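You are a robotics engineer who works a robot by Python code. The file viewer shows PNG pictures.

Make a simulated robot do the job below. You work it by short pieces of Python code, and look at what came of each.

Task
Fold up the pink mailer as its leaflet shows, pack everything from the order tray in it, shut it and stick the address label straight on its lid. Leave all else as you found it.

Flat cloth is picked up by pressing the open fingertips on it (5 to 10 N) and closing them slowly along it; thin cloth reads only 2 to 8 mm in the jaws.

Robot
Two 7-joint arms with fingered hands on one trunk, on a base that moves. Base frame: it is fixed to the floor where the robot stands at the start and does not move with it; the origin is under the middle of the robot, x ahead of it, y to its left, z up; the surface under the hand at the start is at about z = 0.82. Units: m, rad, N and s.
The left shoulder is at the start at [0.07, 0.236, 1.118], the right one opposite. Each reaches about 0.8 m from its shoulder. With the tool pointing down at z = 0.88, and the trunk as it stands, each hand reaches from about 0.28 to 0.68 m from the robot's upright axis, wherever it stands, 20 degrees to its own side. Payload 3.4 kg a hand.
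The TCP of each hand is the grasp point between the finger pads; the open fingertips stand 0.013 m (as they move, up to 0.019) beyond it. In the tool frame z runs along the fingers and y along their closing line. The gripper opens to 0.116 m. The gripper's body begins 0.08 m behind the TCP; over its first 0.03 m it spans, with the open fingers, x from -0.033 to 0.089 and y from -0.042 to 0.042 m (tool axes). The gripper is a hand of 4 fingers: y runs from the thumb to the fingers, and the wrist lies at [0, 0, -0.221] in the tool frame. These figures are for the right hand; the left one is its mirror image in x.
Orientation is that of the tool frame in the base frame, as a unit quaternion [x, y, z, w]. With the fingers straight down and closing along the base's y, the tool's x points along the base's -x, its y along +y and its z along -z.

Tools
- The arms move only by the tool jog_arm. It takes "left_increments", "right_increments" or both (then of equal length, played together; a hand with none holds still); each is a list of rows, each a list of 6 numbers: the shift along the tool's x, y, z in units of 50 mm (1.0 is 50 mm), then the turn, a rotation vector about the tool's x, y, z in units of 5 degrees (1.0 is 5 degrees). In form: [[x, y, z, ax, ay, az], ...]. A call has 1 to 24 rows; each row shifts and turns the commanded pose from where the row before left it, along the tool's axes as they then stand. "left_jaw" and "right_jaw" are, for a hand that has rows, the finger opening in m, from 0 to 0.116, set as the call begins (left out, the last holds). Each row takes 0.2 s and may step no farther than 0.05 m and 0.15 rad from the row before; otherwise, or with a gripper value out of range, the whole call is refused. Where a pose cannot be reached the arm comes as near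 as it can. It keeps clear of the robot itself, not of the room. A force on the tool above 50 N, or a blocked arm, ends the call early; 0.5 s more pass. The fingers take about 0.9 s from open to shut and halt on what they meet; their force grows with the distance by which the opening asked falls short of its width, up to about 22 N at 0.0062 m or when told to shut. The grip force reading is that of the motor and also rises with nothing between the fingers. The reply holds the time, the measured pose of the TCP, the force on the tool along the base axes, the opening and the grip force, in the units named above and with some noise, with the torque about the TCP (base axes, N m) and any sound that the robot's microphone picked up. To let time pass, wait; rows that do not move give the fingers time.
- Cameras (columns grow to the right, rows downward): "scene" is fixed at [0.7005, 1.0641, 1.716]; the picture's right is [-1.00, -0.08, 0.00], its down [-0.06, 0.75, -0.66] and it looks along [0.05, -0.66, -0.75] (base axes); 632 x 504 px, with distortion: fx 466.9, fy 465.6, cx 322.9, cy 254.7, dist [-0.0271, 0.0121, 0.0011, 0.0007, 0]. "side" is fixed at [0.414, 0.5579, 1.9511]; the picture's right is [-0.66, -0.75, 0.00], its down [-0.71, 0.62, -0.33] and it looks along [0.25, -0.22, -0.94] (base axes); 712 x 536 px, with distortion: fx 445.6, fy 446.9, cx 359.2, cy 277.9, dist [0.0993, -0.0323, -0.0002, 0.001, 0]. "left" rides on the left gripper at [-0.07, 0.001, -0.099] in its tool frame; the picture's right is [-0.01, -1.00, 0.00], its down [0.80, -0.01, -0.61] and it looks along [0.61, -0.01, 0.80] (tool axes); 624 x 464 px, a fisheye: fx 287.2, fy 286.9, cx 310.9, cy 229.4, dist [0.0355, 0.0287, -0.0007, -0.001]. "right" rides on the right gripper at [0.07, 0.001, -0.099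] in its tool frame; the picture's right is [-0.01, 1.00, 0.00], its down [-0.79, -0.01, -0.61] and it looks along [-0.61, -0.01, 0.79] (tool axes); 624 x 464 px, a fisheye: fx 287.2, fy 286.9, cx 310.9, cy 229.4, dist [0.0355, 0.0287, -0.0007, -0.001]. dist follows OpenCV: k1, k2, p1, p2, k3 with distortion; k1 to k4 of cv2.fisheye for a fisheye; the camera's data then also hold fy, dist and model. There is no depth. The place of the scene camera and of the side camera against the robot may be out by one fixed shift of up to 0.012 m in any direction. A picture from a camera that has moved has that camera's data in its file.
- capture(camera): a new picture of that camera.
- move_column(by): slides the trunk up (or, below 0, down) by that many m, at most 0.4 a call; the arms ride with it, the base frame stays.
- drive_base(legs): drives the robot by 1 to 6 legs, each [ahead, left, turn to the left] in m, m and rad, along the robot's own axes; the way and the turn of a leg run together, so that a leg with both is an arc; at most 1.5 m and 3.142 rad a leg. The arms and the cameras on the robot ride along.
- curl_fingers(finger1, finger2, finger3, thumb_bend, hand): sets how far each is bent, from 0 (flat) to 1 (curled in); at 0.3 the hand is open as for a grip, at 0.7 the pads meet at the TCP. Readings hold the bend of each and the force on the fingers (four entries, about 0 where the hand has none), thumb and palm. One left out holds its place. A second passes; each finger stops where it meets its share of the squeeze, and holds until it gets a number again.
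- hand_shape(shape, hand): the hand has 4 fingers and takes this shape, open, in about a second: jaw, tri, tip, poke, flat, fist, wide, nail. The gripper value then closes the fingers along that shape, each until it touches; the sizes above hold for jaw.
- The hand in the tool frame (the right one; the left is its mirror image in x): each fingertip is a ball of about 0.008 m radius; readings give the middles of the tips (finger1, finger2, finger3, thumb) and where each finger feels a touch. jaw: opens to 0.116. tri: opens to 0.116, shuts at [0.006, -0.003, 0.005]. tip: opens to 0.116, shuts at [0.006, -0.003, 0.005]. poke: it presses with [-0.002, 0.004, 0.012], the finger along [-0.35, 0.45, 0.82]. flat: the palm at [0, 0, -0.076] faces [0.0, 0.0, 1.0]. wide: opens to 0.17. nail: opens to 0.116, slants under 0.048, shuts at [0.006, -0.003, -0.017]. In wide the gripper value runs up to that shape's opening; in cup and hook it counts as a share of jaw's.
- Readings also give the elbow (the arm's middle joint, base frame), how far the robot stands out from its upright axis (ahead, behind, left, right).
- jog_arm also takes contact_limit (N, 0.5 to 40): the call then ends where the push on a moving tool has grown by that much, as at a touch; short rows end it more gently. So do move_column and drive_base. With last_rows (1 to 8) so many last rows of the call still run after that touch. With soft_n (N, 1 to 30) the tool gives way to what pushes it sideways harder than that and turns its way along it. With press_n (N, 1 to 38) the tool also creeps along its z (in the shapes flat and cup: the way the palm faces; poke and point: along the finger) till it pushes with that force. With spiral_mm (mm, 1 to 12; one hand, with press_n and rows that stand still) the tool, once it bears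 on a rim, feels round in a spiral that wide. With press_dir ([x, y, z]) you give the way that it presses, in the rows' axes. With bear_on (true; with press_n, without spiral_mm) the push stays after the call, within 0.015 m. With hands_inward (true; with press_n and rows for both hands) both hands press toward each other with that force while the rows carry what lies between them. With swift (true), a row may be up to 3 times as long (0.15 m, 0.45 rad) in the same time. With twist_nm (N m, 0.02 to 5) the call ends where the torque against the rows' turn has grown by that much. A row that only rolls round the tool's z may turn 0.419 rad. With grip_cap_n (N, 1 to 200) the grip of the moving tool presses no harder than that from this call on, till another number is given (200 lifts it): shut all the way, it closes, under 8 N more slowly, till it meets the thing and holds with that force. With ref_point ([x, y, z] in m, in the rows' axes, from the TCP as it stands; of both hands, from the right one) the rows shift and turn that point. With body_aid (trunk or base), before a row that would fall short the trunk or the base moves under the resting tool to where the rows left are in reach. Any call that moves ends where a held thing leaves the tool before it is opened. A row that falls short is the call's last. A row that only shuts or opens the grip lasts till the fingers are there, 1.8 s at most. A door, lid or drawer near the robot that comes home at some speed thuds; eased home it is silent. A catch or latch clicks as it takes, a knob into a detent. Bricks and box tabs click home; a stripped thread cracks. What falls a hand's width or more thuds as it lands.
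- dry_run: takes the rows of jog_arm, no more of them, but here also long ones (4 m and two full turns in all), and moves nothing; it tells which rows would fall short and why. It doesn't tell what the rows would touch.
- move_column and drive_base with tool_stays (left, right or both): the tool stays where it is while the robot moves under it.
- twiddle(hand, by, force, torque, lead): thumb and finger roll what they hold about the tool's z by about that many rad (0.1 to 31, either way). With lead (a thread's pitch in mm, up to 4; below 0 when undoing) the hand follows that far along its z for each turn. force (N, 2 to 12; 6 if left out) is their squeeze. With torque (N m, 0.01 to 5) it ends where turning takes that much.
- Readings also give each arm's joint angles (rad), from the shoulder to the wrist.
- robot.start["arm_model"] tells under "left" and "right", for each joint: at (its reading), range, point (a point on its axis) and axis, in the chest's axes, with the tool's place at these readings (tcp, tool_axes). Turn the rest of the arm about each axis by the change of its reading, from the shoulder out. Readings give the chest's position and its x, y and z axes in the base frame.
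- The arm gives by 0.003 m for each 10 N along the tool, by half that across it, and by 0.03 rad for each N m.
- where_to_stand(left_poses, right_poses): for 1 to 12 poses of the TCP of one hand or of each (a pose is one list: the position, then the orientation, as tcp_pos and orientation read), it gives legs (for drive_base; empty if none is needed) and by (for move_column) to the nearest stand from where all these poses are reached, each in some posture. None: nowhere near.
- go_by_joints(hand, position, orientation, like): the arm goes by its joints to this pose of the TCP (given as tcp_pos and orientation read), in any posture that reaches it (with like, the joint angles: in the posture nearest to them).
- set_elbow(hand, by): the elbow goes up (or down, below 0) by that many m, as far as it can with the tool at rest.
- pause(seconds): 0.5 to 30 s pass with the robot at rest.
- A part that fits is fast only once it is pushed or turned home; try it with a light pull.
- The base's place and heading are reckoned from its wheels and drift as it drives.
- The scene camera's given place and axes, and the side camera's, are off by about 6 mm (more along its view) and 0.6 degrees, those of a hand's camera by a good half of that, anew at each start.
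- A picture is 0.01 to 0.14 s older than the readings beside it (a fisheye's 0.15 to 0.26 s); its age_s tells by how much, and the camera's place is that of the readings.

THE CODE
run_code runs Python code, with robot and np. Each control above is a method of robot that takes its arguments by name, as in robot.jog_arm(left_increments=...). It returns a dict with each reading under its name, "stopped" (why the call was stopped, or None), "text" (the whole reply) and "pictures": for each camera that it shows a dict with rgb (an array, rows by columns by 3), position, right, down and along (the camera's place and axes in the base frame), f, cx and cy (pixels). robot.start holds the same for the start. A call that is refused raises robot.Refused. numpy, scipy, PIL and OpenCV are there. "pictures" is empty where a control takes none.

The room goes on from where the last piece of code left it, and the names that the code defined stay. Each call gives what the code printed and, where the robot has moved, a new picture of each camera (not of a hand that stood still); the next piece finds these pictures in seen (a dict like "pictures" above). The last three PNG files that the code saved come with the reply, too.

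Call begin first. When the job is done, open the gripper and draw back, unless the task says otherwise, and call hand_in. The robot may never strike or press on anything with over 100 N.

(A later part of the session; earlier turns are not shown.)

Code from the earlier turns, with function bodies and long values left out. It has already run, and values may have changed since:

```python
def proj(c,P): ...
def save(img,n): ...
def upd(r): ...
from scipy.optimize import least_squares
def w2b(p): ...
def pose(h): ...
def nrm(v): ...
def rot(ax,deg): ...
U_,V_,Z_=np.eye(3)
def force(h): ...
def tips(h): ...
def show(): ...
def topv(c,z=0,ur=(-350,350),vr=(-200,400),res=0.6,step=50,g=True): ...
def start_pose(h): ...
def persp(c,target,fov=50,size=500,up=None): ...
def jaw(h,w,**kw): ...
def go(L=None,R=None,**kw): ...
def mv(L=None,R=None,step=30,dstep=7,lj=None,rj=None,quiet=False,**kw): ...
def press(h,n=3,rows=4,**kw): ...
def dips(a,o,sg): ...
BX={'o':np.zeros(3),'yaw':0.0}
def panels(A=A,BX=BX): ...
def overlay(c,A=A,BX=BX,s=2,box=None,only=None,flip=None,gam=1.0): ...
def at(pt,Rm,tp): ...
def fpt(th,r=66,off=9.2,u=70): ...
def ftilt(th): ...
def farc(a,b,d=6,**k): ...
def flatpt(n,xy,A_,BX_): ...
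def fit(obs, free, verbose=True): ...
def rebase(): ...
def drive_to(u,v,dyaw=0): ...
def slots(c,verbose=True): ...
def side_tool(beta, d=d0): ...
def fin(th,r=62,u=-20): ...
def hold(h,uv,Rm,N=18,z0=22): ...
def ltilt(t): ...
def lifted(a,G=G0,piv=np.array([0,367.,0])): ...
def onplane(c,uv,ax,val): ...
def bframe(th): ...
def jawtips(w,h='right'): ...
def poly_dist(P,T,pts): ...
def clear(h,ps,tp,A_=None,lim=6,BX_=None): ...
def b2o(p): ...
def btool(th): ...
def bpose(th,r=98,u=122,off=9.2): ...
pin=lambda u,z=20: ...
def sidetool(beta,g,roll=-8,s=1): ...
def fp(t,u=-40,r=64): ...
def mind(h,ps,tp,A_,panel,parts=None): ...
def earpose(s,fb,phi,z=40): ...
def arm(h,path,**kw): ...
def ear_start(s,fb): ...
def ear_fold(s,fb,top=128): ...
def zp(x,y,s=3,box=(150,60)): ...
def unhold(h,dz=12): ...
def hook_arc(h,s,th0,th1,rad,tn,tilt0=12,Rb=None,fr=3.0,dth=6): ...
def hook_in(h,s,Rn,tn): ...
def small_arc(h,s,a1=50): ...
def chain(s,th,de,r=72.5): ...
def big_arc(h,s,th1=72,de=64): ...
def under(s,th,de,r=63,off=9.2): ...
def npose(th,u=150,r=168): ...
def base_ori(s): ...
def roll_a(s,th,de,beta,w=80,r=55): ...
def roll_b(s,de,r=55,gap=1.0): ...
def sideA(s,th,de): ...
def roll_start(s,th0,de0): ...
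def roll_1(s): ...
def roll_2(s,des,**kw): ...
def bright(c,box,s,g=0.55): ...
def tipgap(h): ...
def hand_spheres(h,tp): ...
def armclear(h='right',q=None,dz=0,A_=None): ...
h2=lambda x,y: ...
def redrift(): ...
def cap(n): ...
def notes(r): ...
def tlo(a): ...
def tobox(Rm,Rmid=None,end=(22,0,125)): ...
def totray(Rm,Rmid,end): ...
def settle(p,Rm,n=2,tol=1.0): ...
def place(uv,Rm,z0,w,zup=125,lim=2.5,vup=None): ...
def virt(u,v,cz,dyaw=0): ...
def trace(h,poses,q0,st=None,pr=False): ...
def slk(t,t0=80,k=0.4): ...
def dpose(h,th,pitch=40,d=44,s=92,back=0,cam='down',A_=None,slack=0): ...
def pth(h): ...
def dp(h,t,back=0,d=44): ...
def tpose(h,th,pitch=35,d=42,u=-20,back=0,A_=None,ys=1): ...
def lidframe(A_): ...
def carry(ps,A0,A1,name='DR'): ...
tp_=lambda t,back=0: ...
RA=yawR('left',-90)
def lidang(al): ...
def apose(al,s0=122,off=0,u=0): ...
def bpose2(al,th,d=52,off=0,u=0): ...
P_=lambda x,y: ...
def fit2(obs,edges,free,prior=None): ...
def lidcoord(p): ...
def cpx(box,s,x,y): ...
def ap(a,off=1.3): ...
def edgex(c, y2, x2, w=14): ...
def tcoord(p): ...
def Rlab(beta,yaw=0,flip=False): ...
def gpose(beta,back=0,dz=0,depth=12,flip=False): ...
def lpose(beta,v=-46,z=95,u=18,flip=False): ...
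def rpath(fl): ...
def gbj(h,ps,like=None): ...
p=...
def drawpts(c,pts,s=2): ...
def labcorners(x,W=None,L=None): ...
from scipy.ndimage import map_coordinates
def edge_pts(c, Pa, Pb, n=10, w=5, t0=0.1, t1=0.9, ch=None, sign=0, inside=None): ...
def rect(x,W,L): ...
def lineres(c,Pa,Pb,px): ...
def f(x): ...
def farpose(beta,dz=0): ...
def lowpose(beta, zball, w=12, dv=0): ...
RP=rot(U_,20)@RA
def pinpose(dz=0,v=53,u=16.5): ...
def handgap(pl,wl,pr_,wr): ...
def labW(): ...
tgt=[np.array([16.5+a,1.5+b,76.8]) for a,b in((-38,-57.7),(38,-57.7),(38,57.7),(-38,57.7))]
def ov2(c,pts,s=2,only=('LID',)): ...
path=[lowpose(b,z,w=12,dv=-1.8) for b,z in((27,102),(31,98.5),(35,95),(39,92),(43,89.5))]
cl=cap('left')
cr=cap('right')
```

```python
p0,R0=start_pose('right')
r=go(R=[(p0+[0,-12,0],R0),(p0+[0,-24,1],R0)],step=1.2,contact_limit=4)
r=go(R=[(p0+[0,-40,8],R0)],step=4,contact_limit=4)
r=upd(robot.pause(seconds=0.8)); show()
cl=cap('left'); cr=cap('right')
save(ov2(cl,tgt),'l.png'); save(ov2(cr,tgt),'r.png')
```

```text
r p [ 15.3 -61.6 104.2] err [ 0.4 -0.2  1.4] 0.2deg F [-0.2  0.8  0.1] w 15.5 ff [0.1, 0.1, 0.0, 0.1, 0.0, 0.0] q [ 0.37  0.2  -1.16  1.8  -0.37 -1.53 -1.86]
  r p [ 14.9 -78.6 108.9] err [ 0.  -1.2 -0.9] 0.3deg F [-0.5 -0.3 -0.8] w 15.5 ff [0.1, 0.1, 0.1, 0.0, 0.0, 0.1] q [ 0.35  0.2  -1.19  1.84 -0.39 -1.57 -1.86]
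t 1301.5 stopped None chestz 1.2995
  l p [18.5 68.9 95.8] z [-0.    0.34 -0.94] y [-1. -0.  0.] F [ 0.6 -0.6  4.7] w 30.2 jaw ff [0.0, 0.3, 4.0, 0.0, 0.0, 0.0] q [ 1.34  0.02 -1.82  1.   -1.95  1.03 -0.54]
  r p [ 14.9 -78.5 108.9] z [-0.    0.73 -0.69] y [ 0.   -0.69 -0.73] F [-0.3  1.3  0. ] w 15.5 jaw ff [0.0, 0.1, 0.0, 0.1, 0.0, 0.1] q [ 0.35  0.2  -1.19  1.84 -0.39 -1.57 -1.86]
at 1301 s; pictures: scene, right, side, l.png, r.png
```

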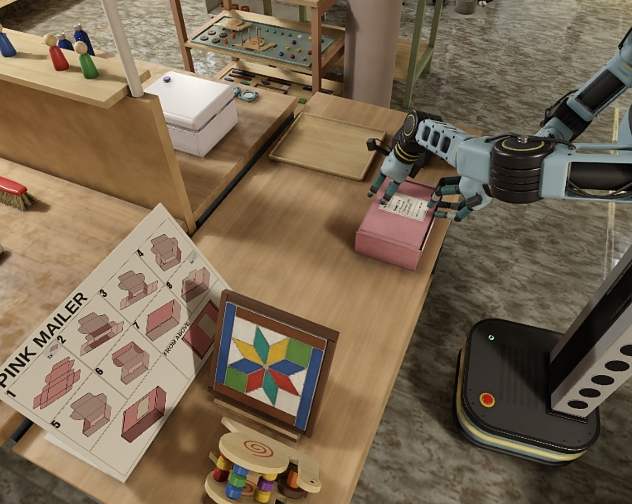

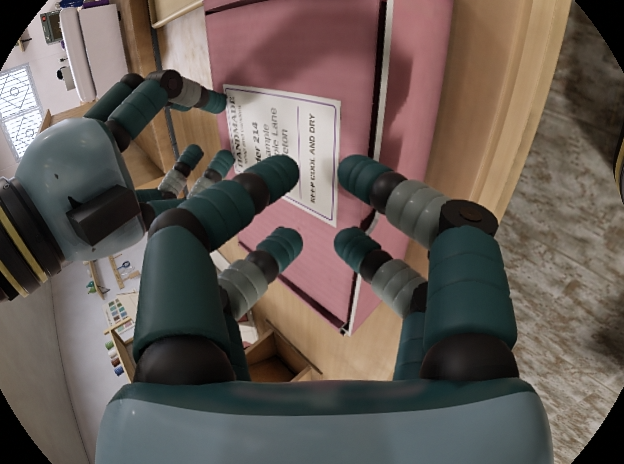

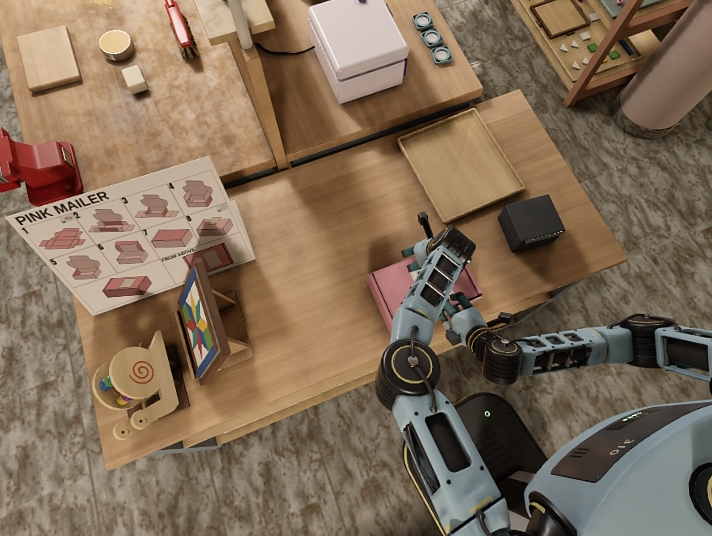

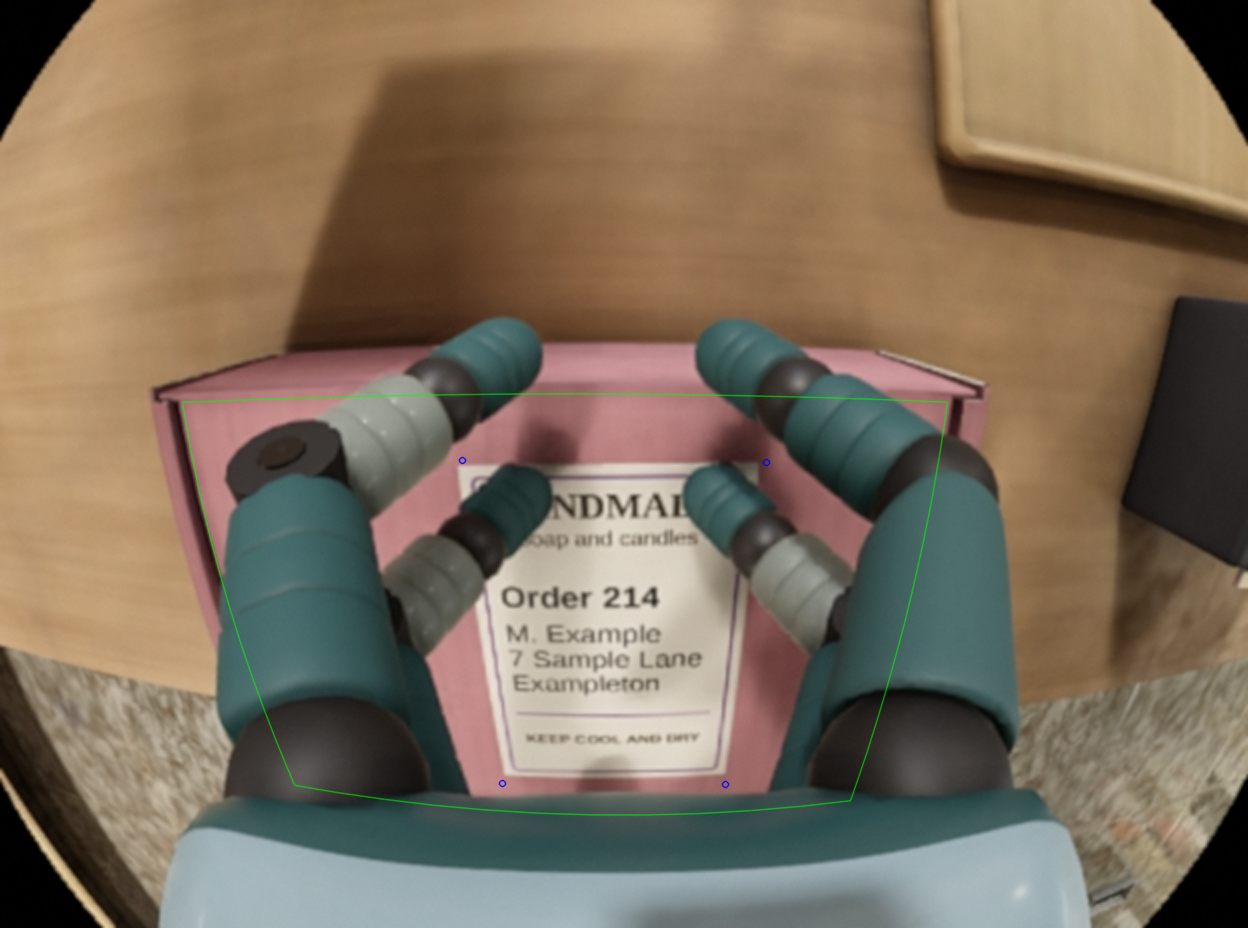

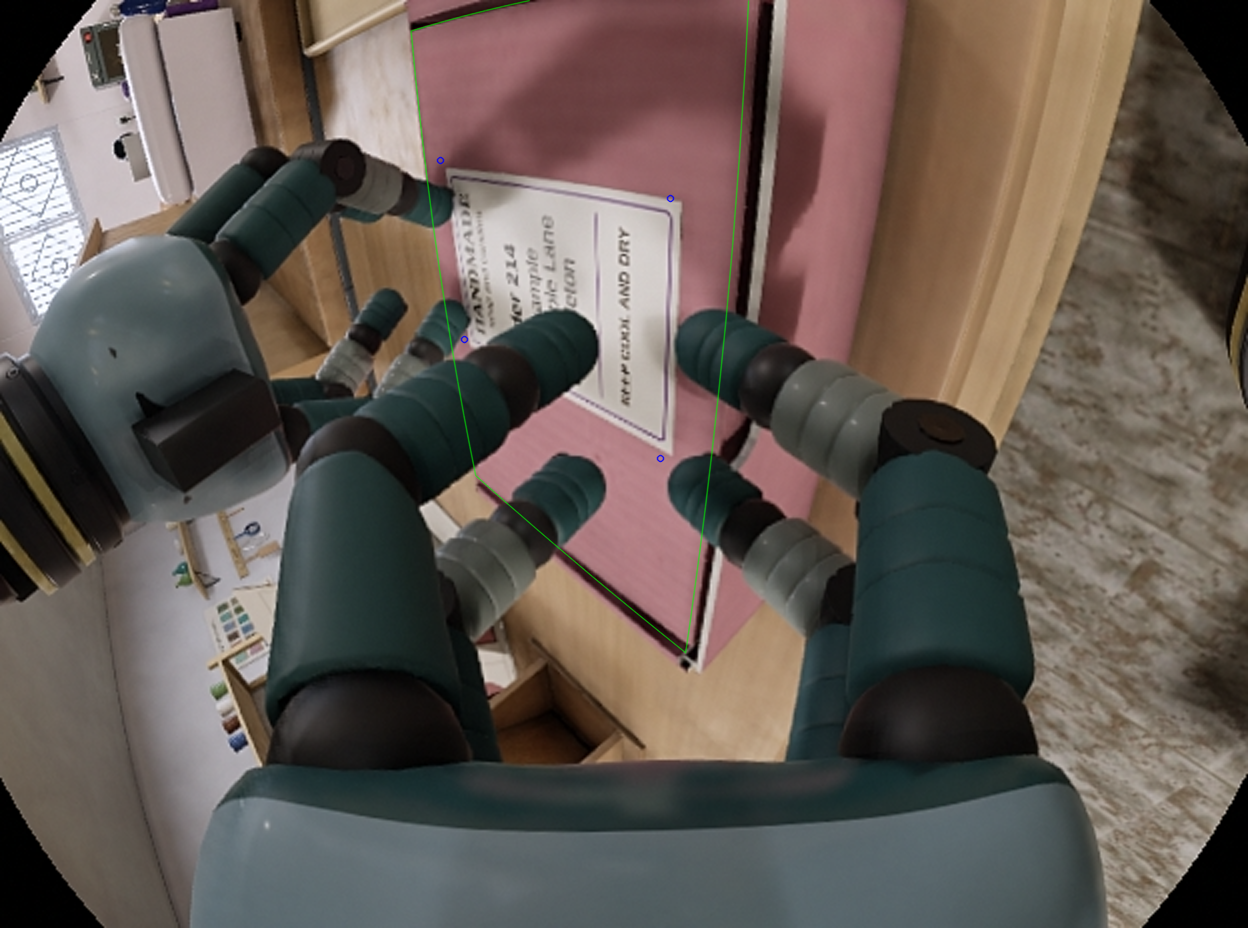

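```python
p0,R0=start_pose('right')
r=go(R=[(p0+[0,-25,25],R0),(np.array([200,-110,200.]),R0)],step=20)
dn=lambda Rm:[float(x) for x in Rm.T@-Z_]
r=press('left',9,10,press_dir=dn(RP))
p,Rm=pose('left'); r=mv(L=[(p+[0,0,14],RP)],step=4)
r=go(L=[(np.array([15.5,0,104.]),RA)],step=8,dstep=3)
r=mv(L=[(np.array([15.5,0,93.]),RA)],step=3,contact_limit=3)
r=press('left',9,14,press_dir=dn(RA))
print(tips('left').round(1))
cl=cap('left'); save(ov2(cl,tgt),'l.png')
```

```text
DRY: right hand would fall short: row 9 (row 9: joint 4 at its end (1 is at the shoulder); short by 0.029 m and 0.0 rad; the last pose is in reach with the trunk moved by 0.05 m; with body_aid the robot looks for a place from which the rows are in reach)
right fingertips at the last pose, as now bent (base frame): [[0.384, 0.026, 1.009], [0.396, 0.063, 1.009], [0.416, 0.056, 1.03], [0.405, 0.02, 1.032]]
Traceback (most recent call last):
  File "code209", line 2, in <module>
    r=go(R=[(p0+[0,-25,25],R0),(np.array([200,-110,200.]),R0)],step=20)
  File "code13", line 10, in go
    if not reach(L,R): raise RuntimeError('not in reach')
                       ^^^^^^^^^^^^^^^^^^^^^^^^^^^^^^^^^^
RuntimeError: not in reach
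at 1301 s; pictures: scene, side
```

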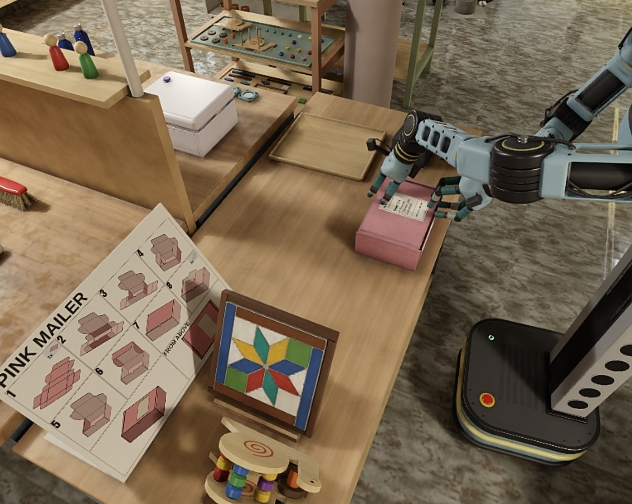

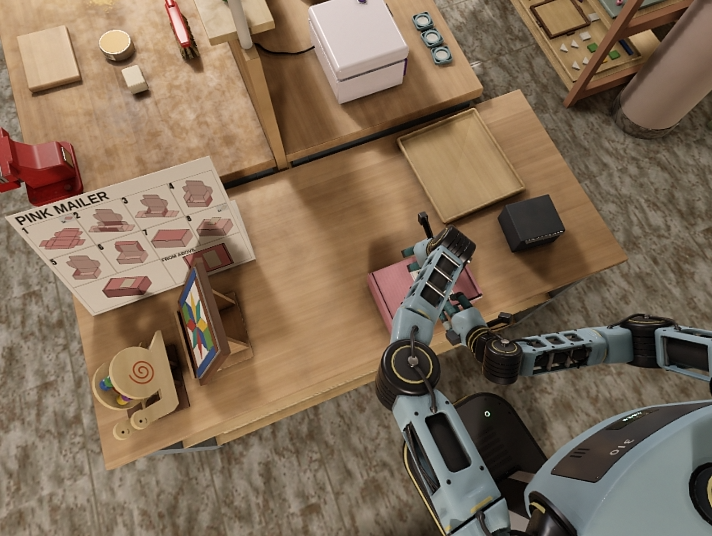

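```python
p0,R0=start_pose('right')
r=go(R=[(p0+[0,-15,25],R0),(np.array([165,-70,140.]),R0)],step=20)
dn=lambda Rm:[float(x) for x in Rm.T@-Z_]
r=press('left',9,10,press_dir=dn(RP))
p,Rm=pose('left'); r=mv(L=[(p+[0,0,14],RP)],step=4)
r=go(L=[(np.array([15.5,0,104.]),RA)],step=8,dstep=3)
r=mv(L=[(np.array([15.5,0,93.]),RA)],step=3,contact_limit=3)
r=press('left',9,14,press_dir=dn(RA))
print(tips('left').round(1))
cl=cap('left'); save(ov2(cl,tgt),'l.png')
```

```text
r p [165.2 -69.1 140.7] err [0.2 0.9 0.7] 0.2deg F [-0.9  0.7 -0.2] w 15.5 ff [0.1, 0.0, 0.0, 0.0, 0.0, 0.1] q [ 0.23  0.75 -0.98  2.29 -0.18 -1.47 -1.88]
  press>> [] [18.1 69.  95.8] [-1.  -1.1  8.8] [0.0, 3.9, 4.9, 0.1, 0.0, 0.0]
  l p [ 16.2  68.4 106.7] err [-1.9 -0.5 -3.1] 0.2deg F [0.4 0.8 0.3] w 29.8 ff [0.0, 0.0, 0.0, 0.0, 0.0, 0.0] q [ 1.36  0.05 -1.82  1.05 -1.95  1.04 -0.53]
  l p [ 19.3   0.5 103.9] err [ 3.8  0.5 -0.1] 0.2deg F [-0.  -0.9 -0.3] w 29.8 ff [0.0, 0.0, 0.1, 0.1, 0.0, 0.1] q [ 1.34  0.04 -1.74  1.01 -1.68  1.3  -0.69]
  l p [12.9  0.4 93.4] err [-2.6  0.4  0.4] 0.2deg F [ 0.6 -0.4  0.4] w 29.8 ff [0.0, 0.0, 0.1, 0.1, 0.1, 0.1] q [ 1.32  0.04 -1.74  0.99 -1.69  1.28 -0.7 ]
  press>> [] [13.2  0.1 87.7] [-1.4 -0.8  8.6] [4.9, 0.0, 0.0, 0.0, 4.8, 0.1]
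[[ -9.2  19.6  82.4]
 [-10.1 -18.8  82.9]
 [ 37.3 -18.   83. ]
 [ 36.   19.8  83.7]]
at 1315 s; pictures: scene, right, left, side, l.png
```

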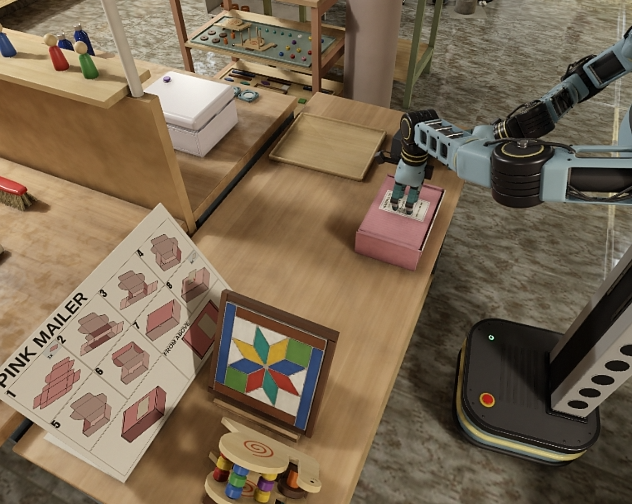

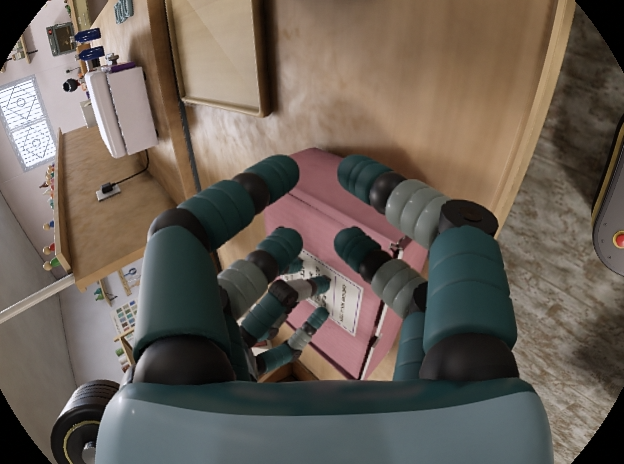

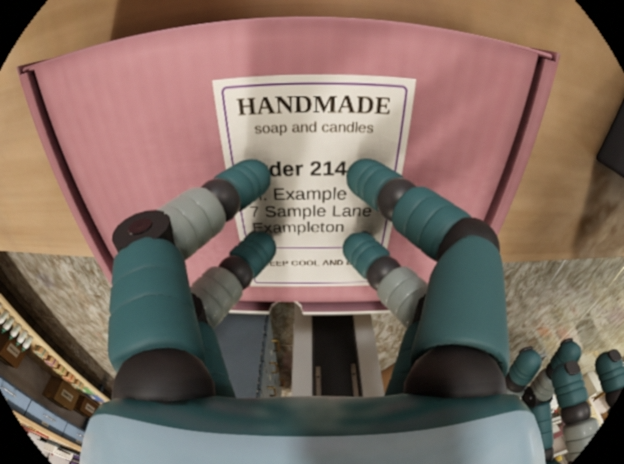

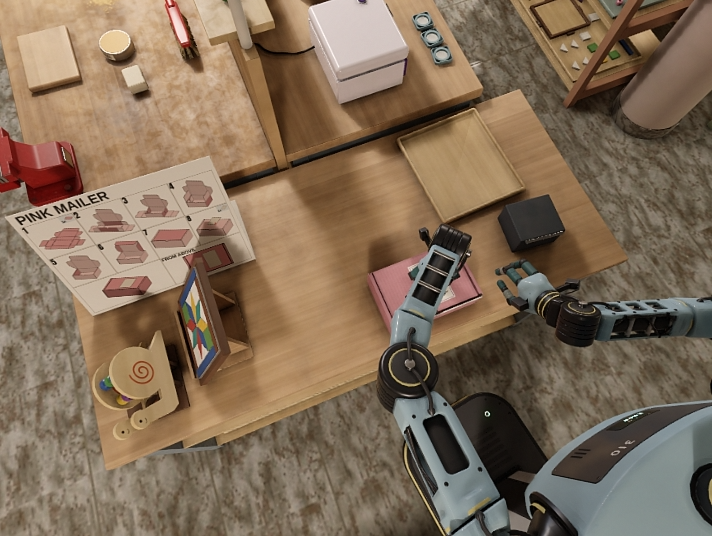

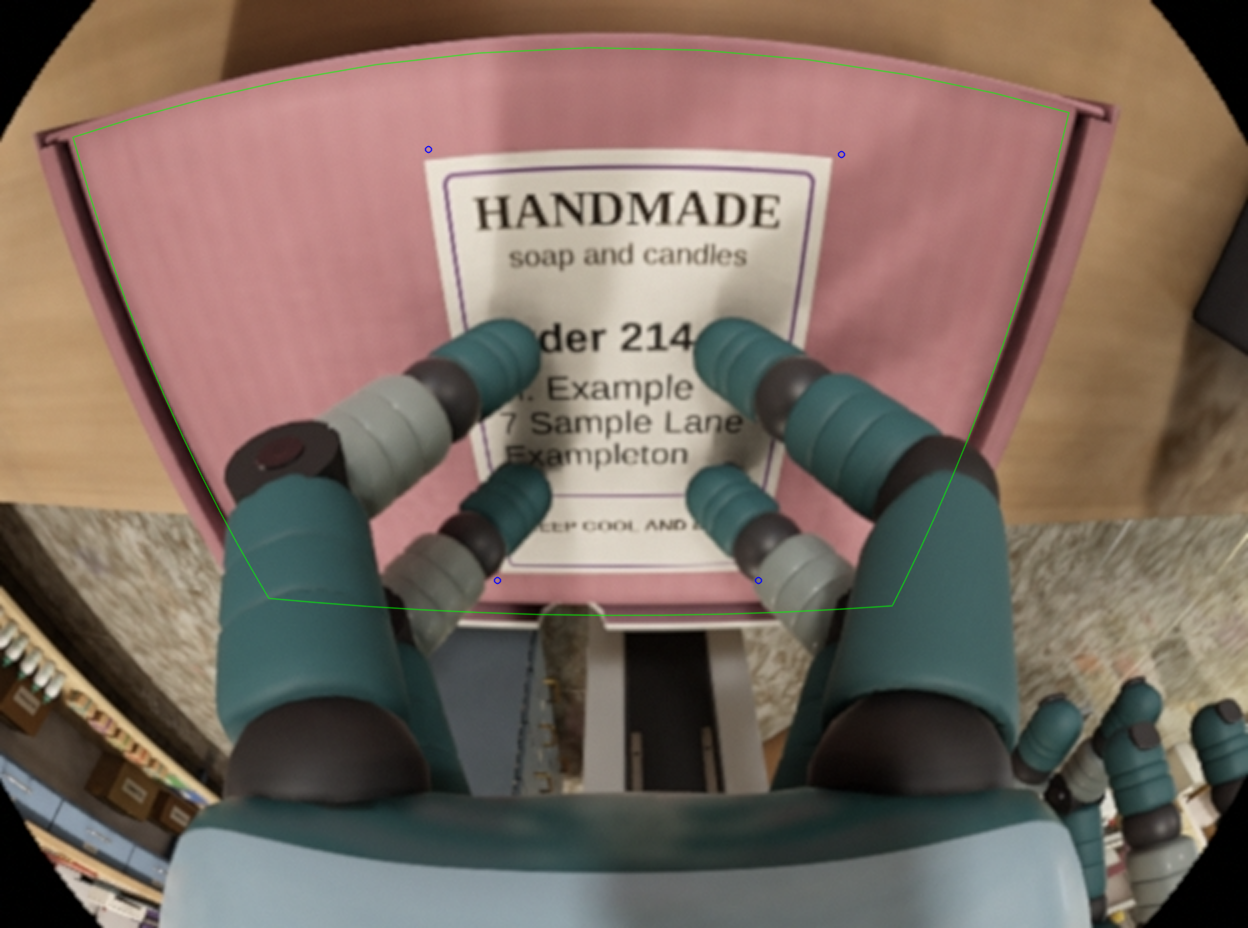

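```python
R8=rot(U_,10)@RA
def dab(v,w,N=9,u=15.5):
    p,Rm=pose('left'); mv(L=[(p+[0,0,14],Rm)],step=5,quiet=True)
    go(L=[at(np.array([u,v,96.]),R8,[19,0,5])],step=10,dstep=3,lj=w,quiet=True)
    mv(L=[at(np.array([u,v,87.]),R8,[19,0,5])],step=3,contact_limit=3,quiet=True)
    press('left',N,12,press_dir=dn(R8)); print('   tips',tips('left')[1:3].round(0).tolist())
dab(-18,32); dab(-44,32); dab(-40,4); dab(0,4); dab(40,4)
p,Rm=pose('left'); mv(L=[(p+[0,0,20],Rm)],step=5,quiet=True)
r=go(L=[(np.array([5,-20,200.]),RA)],lj=116,step=20)
r=upd(robot.pause(seconds=1.0))
cl=cap('left'); save(ov2(cl,tgt),'l.png'); save(topv(cl,75.5,(-140,140),(-110,110),0.25,50,False),'top.png')
```

```text
press>> [] [15.6 -0.7 92.2] [-0.5  0.9  5.2] [0.1, 3.5, 2.4, 0.1, 0.0, 0.0]
   tips [[-9.0, -19.0, 85.0], [38.0, -19.0, 85.0]]
  press>> [] [ 17.4 -26.3  88.3] [-0.1  1.5  7.7] [0.0, 6.1, 1.7, 0.0, 0.0, 0.0]
   tips [[-7.0, -45.0, 80.0], [41.0, -44.0, 81.0]]
  press>> [] [ 17.5 -23.   89.4] [-0.2 -0.2  8.7] [0.0, 4.0, 4.2, 0.1, 0.0, 0.1]
   tips [[8.0, -41.0, 81.0], [28.0, -40.0, 82.0]]
  press>> [] [16.9 17.3 91.3] [-1.4 -0.3  9.2] [0.0, 4.7, 4.2, 0.0, 0.0, 0.0]
   tips [[7.0, -0.0, 84.0], [27.0, -0.0, 83.0]]
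  press>> [] [14.6 56.  92.8] [-1.9  0.3 10.1] [0.0, 6.0, 3.4, 0.1, 0.1, 0.1]
   tips [[4.0, 38.0, 85.0], [25.0, 38.0, 85.0]]
  l p [  6.7 -20.5 199.5] err [ 1.7 -0.5 -0.5] 0.4deg F [-1.1  0.5  0.1] w 115.8 ff [0.0, 0.0, 0.1, 0.1, 0.0, 0.0] q [ 1.5   0.19 -1.65  1.32 -1.62  1.46 -0.56]
at 1351 s; pictures: scene, left, side, l.png, top.png
```

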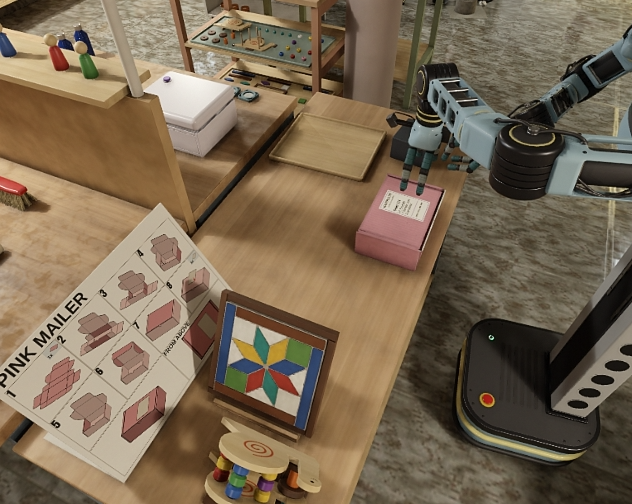

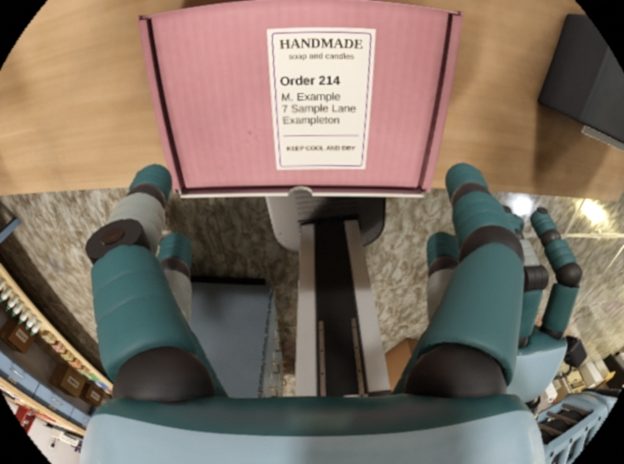

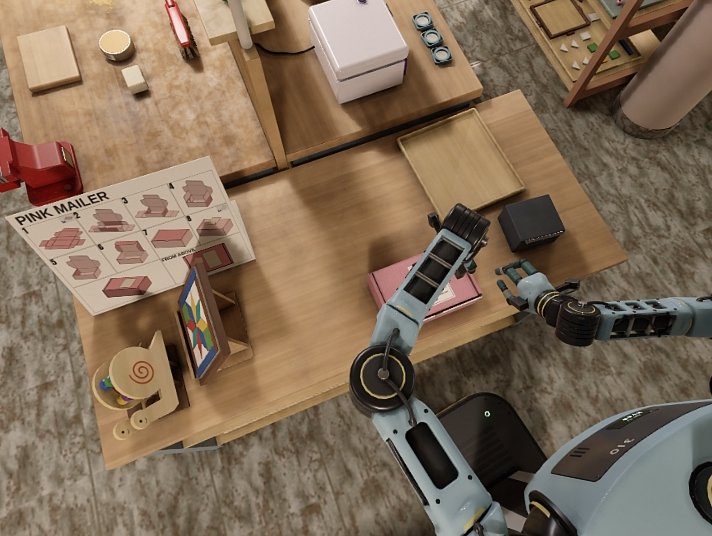

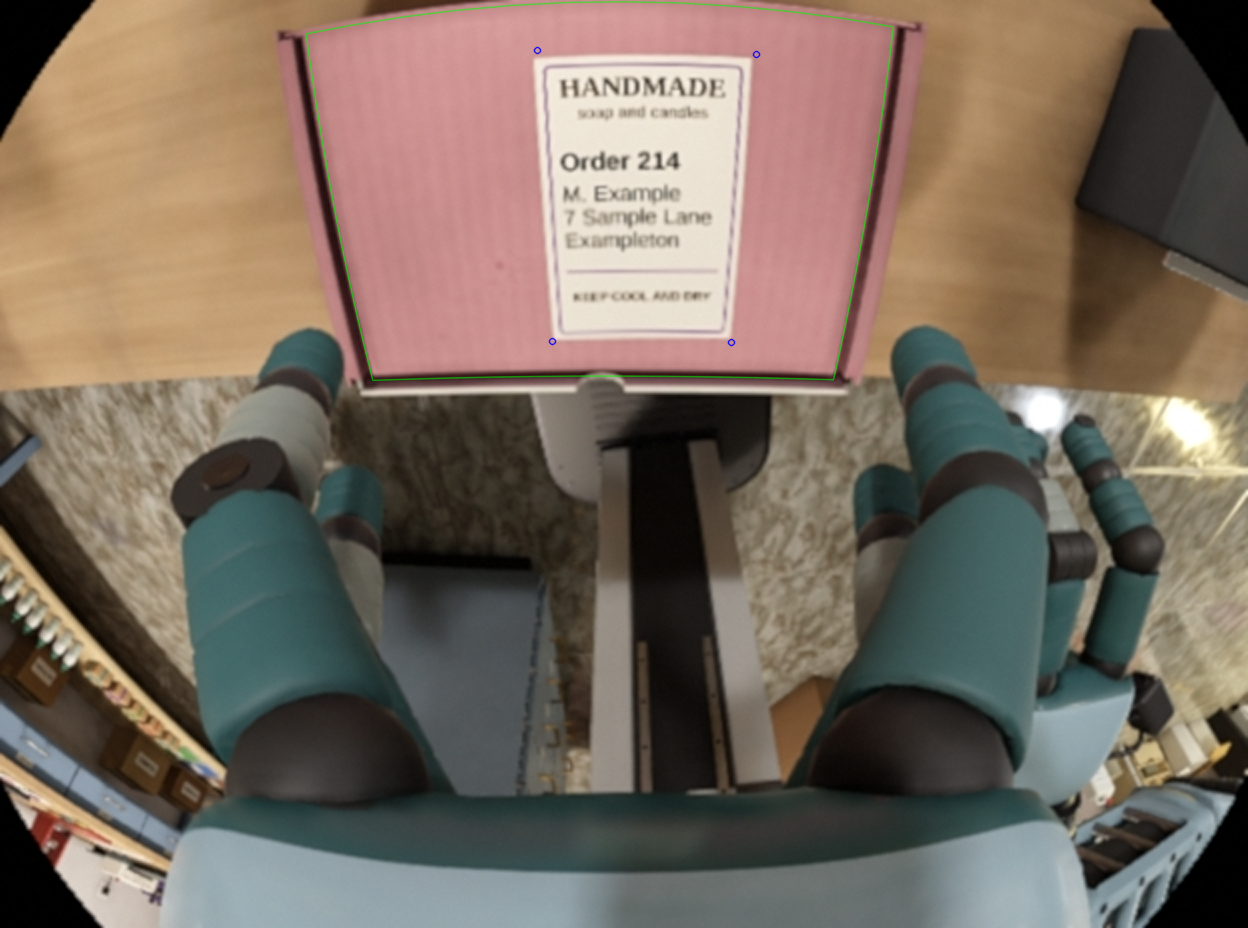

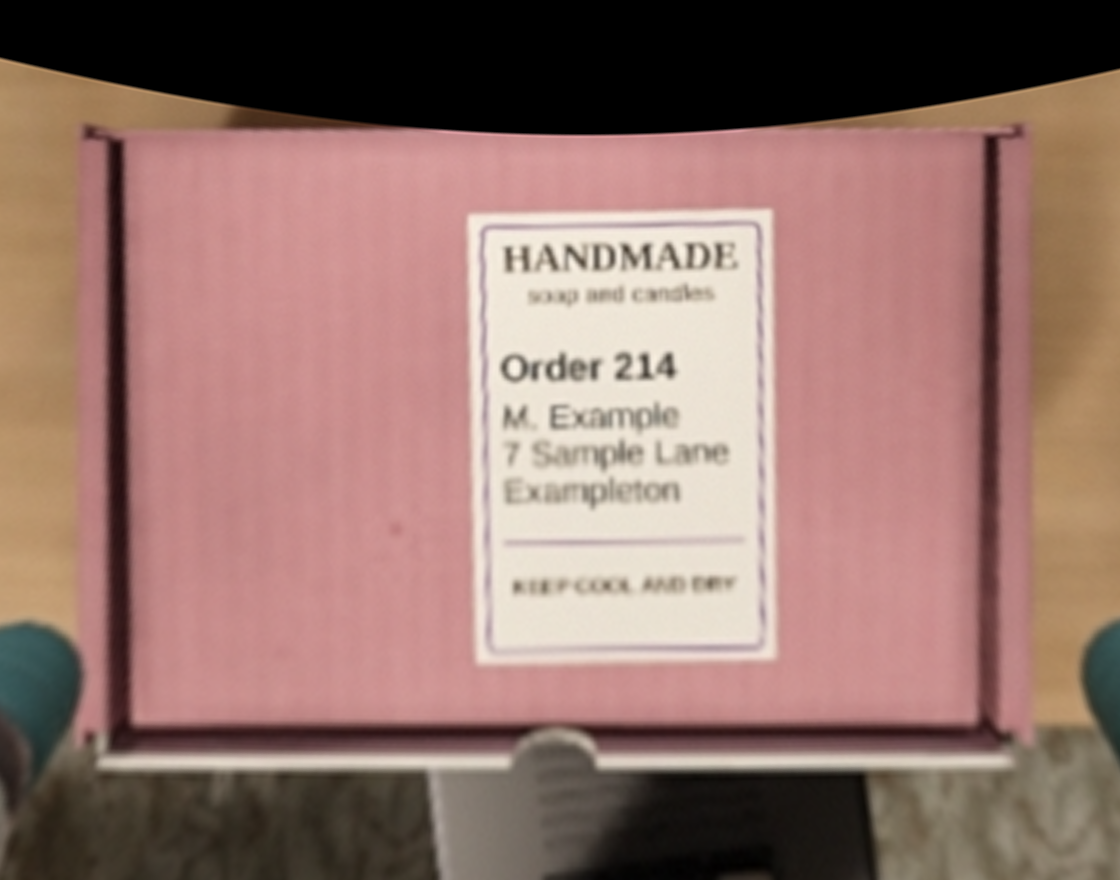

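```python
def measure(c,z=75.0,tilt=2.0):
    Cl=rect([BX['o'][0],BX['o'][1]+1.5,z,BX['yaw'],tilt],214,147); ctr=np.mean(Cl,0)
    E=[(0,1,edge_pts(c,Cl[0],Cl[1],5,4,0.05,0.4,sign=-1,inside=ctr)),(0,1,edge_pts(c,Cl[0],Cl[1],5,4,0.6,0.95,sign=-1,inside=ctr)),(1,2,edge_pts(c,Cl[1],Cl[2],12,4,sign=-1,inside=ctr)),(3,0,edge_pts(c,Cl[3],Cl[0],12,4,sign=-1,inside=ctr))]
    s=least_squares(lambda x:np.concatenate([lineres(c,*[rect([x[0],x[1],z,x[2],tilt],x[3],147)[i] for i in(a,b)],px) for a,b,px in E]),[0,0,0,214]); L=s.x; e1=np.abs(s.fun).max()
    Cb=rect([L[0]+17,L[1]-2,z+0.3,L[2],tilt],76,113); ctr=np.mean(Cb,0)
    E2=[(a,(a+1)%4,edge_pts(c,Cb[a],Cb[(a+1)%4],10,5,ch=1,sign=-1,inside=ctr)) for a in range(4)]
    # the outer edge only: green falls from white to pink and stays low
    def outer(a):
        pts=[]
        for t in np.linspace(0.15,0.85,10):
            P=Cb[a]+(Cb[(a+1)%4]-Cb[a])*t; n=nrm(np.cross(Cb[(a+1)%4]-Cb[a],Z_)); ss=np.arange(-2,9,0.1)
            px=proj(c,w2b(P+np.outer(ss,n))); g=map_coordinates(c['rgb'][...,1].astype(float),px[:,::-1].T,order=3)
            th=(g.max()+g[-10:].mean())/2; i=np.nonzero(g>th)[0].max(); pts.append(px[i])
        return np.array(pts)
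    E2=[(a,(a+1)%4,outer(a)) for a in range(4)]
    s=least_squares(lambda x:np.concatenate([lineres(c,*[rect([x[0],x[1],z+0.3,x[2],tilt],x[3],x[4])[i] for i in(a,b)],px) for a,b,px in E2]),[16,0,0,76,113]); B=s.x
    print('lid',L.round(2),round(e1,1),'label',B.round(2),np.abs(s.fun).max().round(1),'rel',(B[:3]-L[:3]).round(2)); return L,B
view_pose=(np.array([5,5,200.]),RA)
r=go(L=[view_pose],quiet=True); robot.pause(seconds=0.8); cA=cap('left'); measure(cA)
go(L=[at(np.array([15.5,0,100.]),R8,[19,0,5])],step=15,dstep=3,lj=32,quiet=True)
mv(L=[at(np.array([15.5,0,87.]),R8,[19,0,5])],step=3,contact_limit=3,quiet=True)
press('left',3,10,press_dir=dn(R8)); cB0=cap('left')
rows=[[float(x) for x in R8.T@V_*1.0/50]+[0,0,0]]*8
r=upd(robot.jog_arm(left_increments=rows,press_n=3,press_dir=dn(R8))); print(notes(r),pose('left')[0],force('left'))
robot.pause(seconds=0.5); cB1=cap('left')
p,Rm=pose('left'); mv(L=[(p+[0,0,20],Rm)],step=5,quiet=True)
r=go(L=[view_pose],lj=116,step=20,quiet=True); robot.pause(seconds=0.8); cB=cap('left'); measure(cB)
save(np.hstack([topv(c,75.5,(-130,130),(-100,100),0.4,50,False) for c in (cA,cB)]),'top.png')
```

```text
lid [ -2.04  -0.69   0.03 215.22] 0.2 label [ 15.36  -0.81   0.87  76.23 114.95] 0.3 rel [17.4  -0.12  0.84]
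  press>> [] [16.1 18.8 90.7] [-1.1 -0.5  3.1] [0.0, 3.3, 0.6, 0.0, 0.0, 0.1]
[] [14.8944 25.7869 90.8   ] [ 0.5319 -2.2466  4.7   ]
lid [ -2.5    0.32   0.06 214.23] 0.3 label [ 14.88   0.08   0.87  75.92 114.39] 0.2 rel [17.37 -0.23  0.81]
at 1365 s; pictures: scene, left, side, top.png
```

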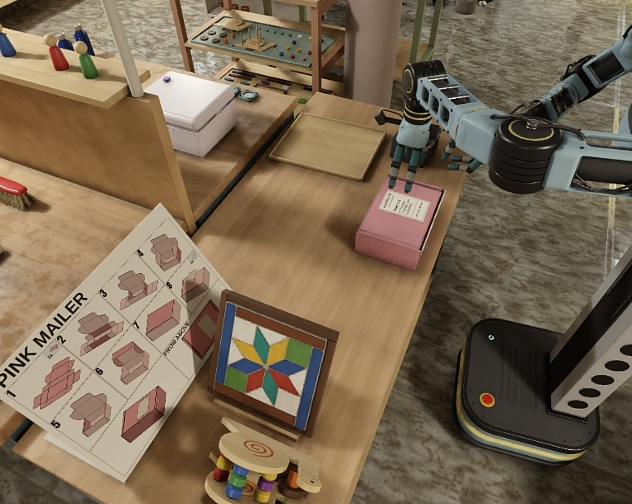

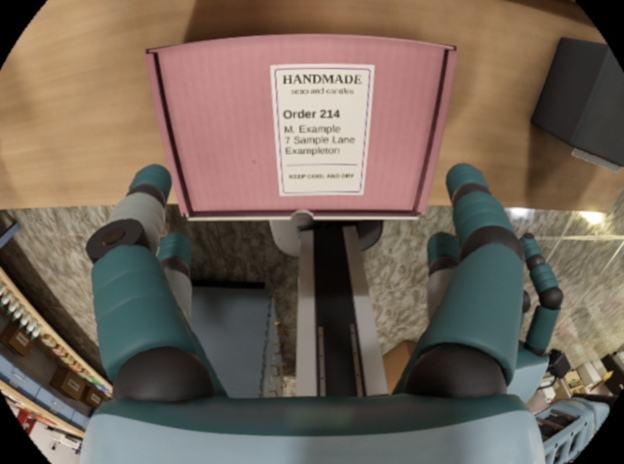

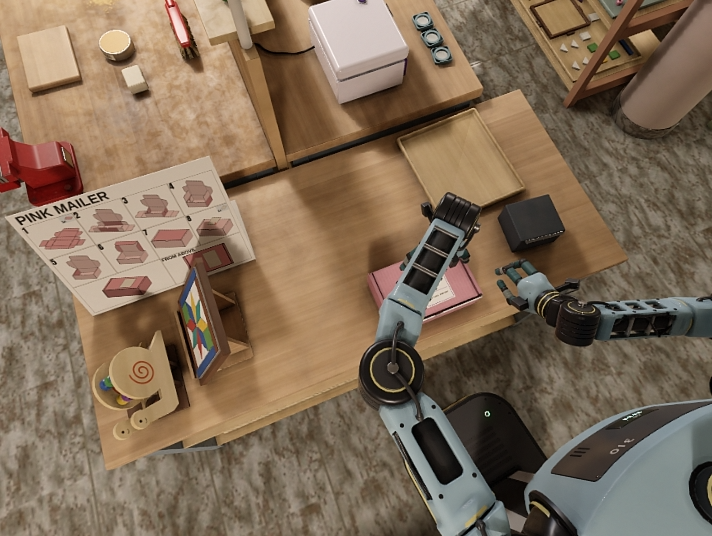

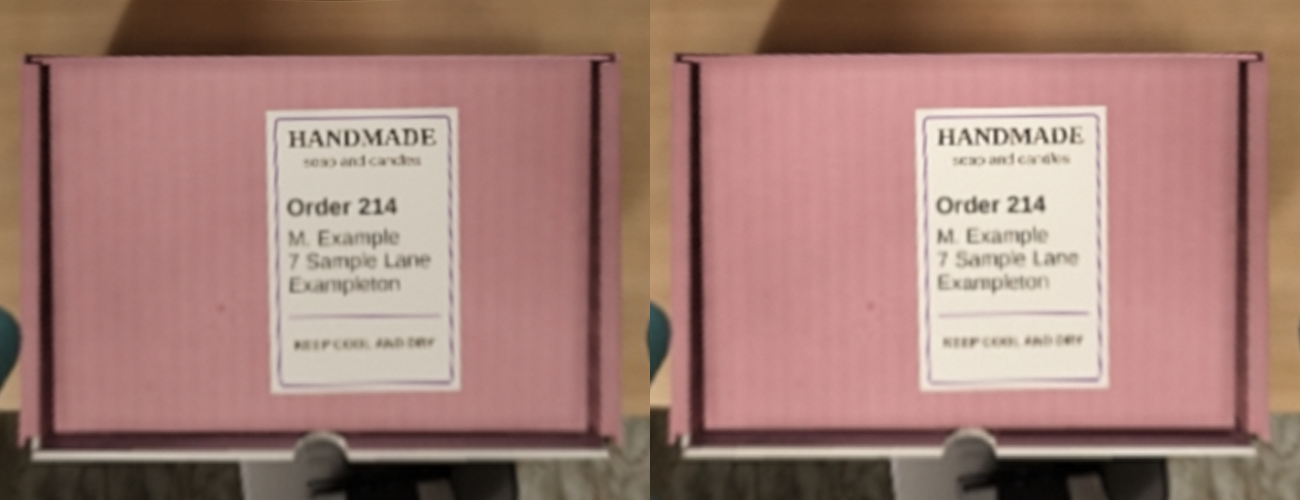

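```python
r=go(L=[(np.array([-160,-40,260.]),RA)],step=25,quiet=True)
views=[]
for p,b,y in((np.array([175,-30,135.]),43,0),(np.array([30,-140,95.]),25,0)):
    if len(views)==1: go(R=[(np.array([150,-110,135.]),Rlab(35))],quiet=True)
    r=go(R=[(p,Rlab(b,y))],step=20,rj=70); robot.pause(seconds=0.8); views.append(cap('right'))
BX['o']=np.array([-2.2,0.5,0])
save(persp(views[0],[20,0,55],75,900),'v0.png'); save(persp(views[1],[0,-60,55],100,900),'v1.png')
save(np.hstack([bright(cap('side'),(360,225,500,350),5,0.9),bright(cap('scene'),(335,160,475,285),5,0.9)]),'s.png')
```

```text
r p [175.9 -30.4 134.3] err [ 0.9 -0.4 -0.7] 0.1deg F [-0.3  0.7 -0.9] w 70.2 ff [0.1, 0.0, 0.1, 0.0, 0.1, 0.0] q [ 0.28  0.76 -0.94  2.19 -0.1  -1.37 -1.9 ]
  r p [  31.9 -143.4   96.2] err [ 1.9 -3.4  1.2] 0.4deg F [-0.8  0.1 -0.1] w 70.3 ff [0.1, 0.0, 0.0, 0.0, 0.1, 0.1] q [ 0.13  0.28 -1.37  1.85 -0.95 -1.52 -1.63]
at 1374 s; pictures: scene, right, left, side, v0.png, v1.png, s.png
```

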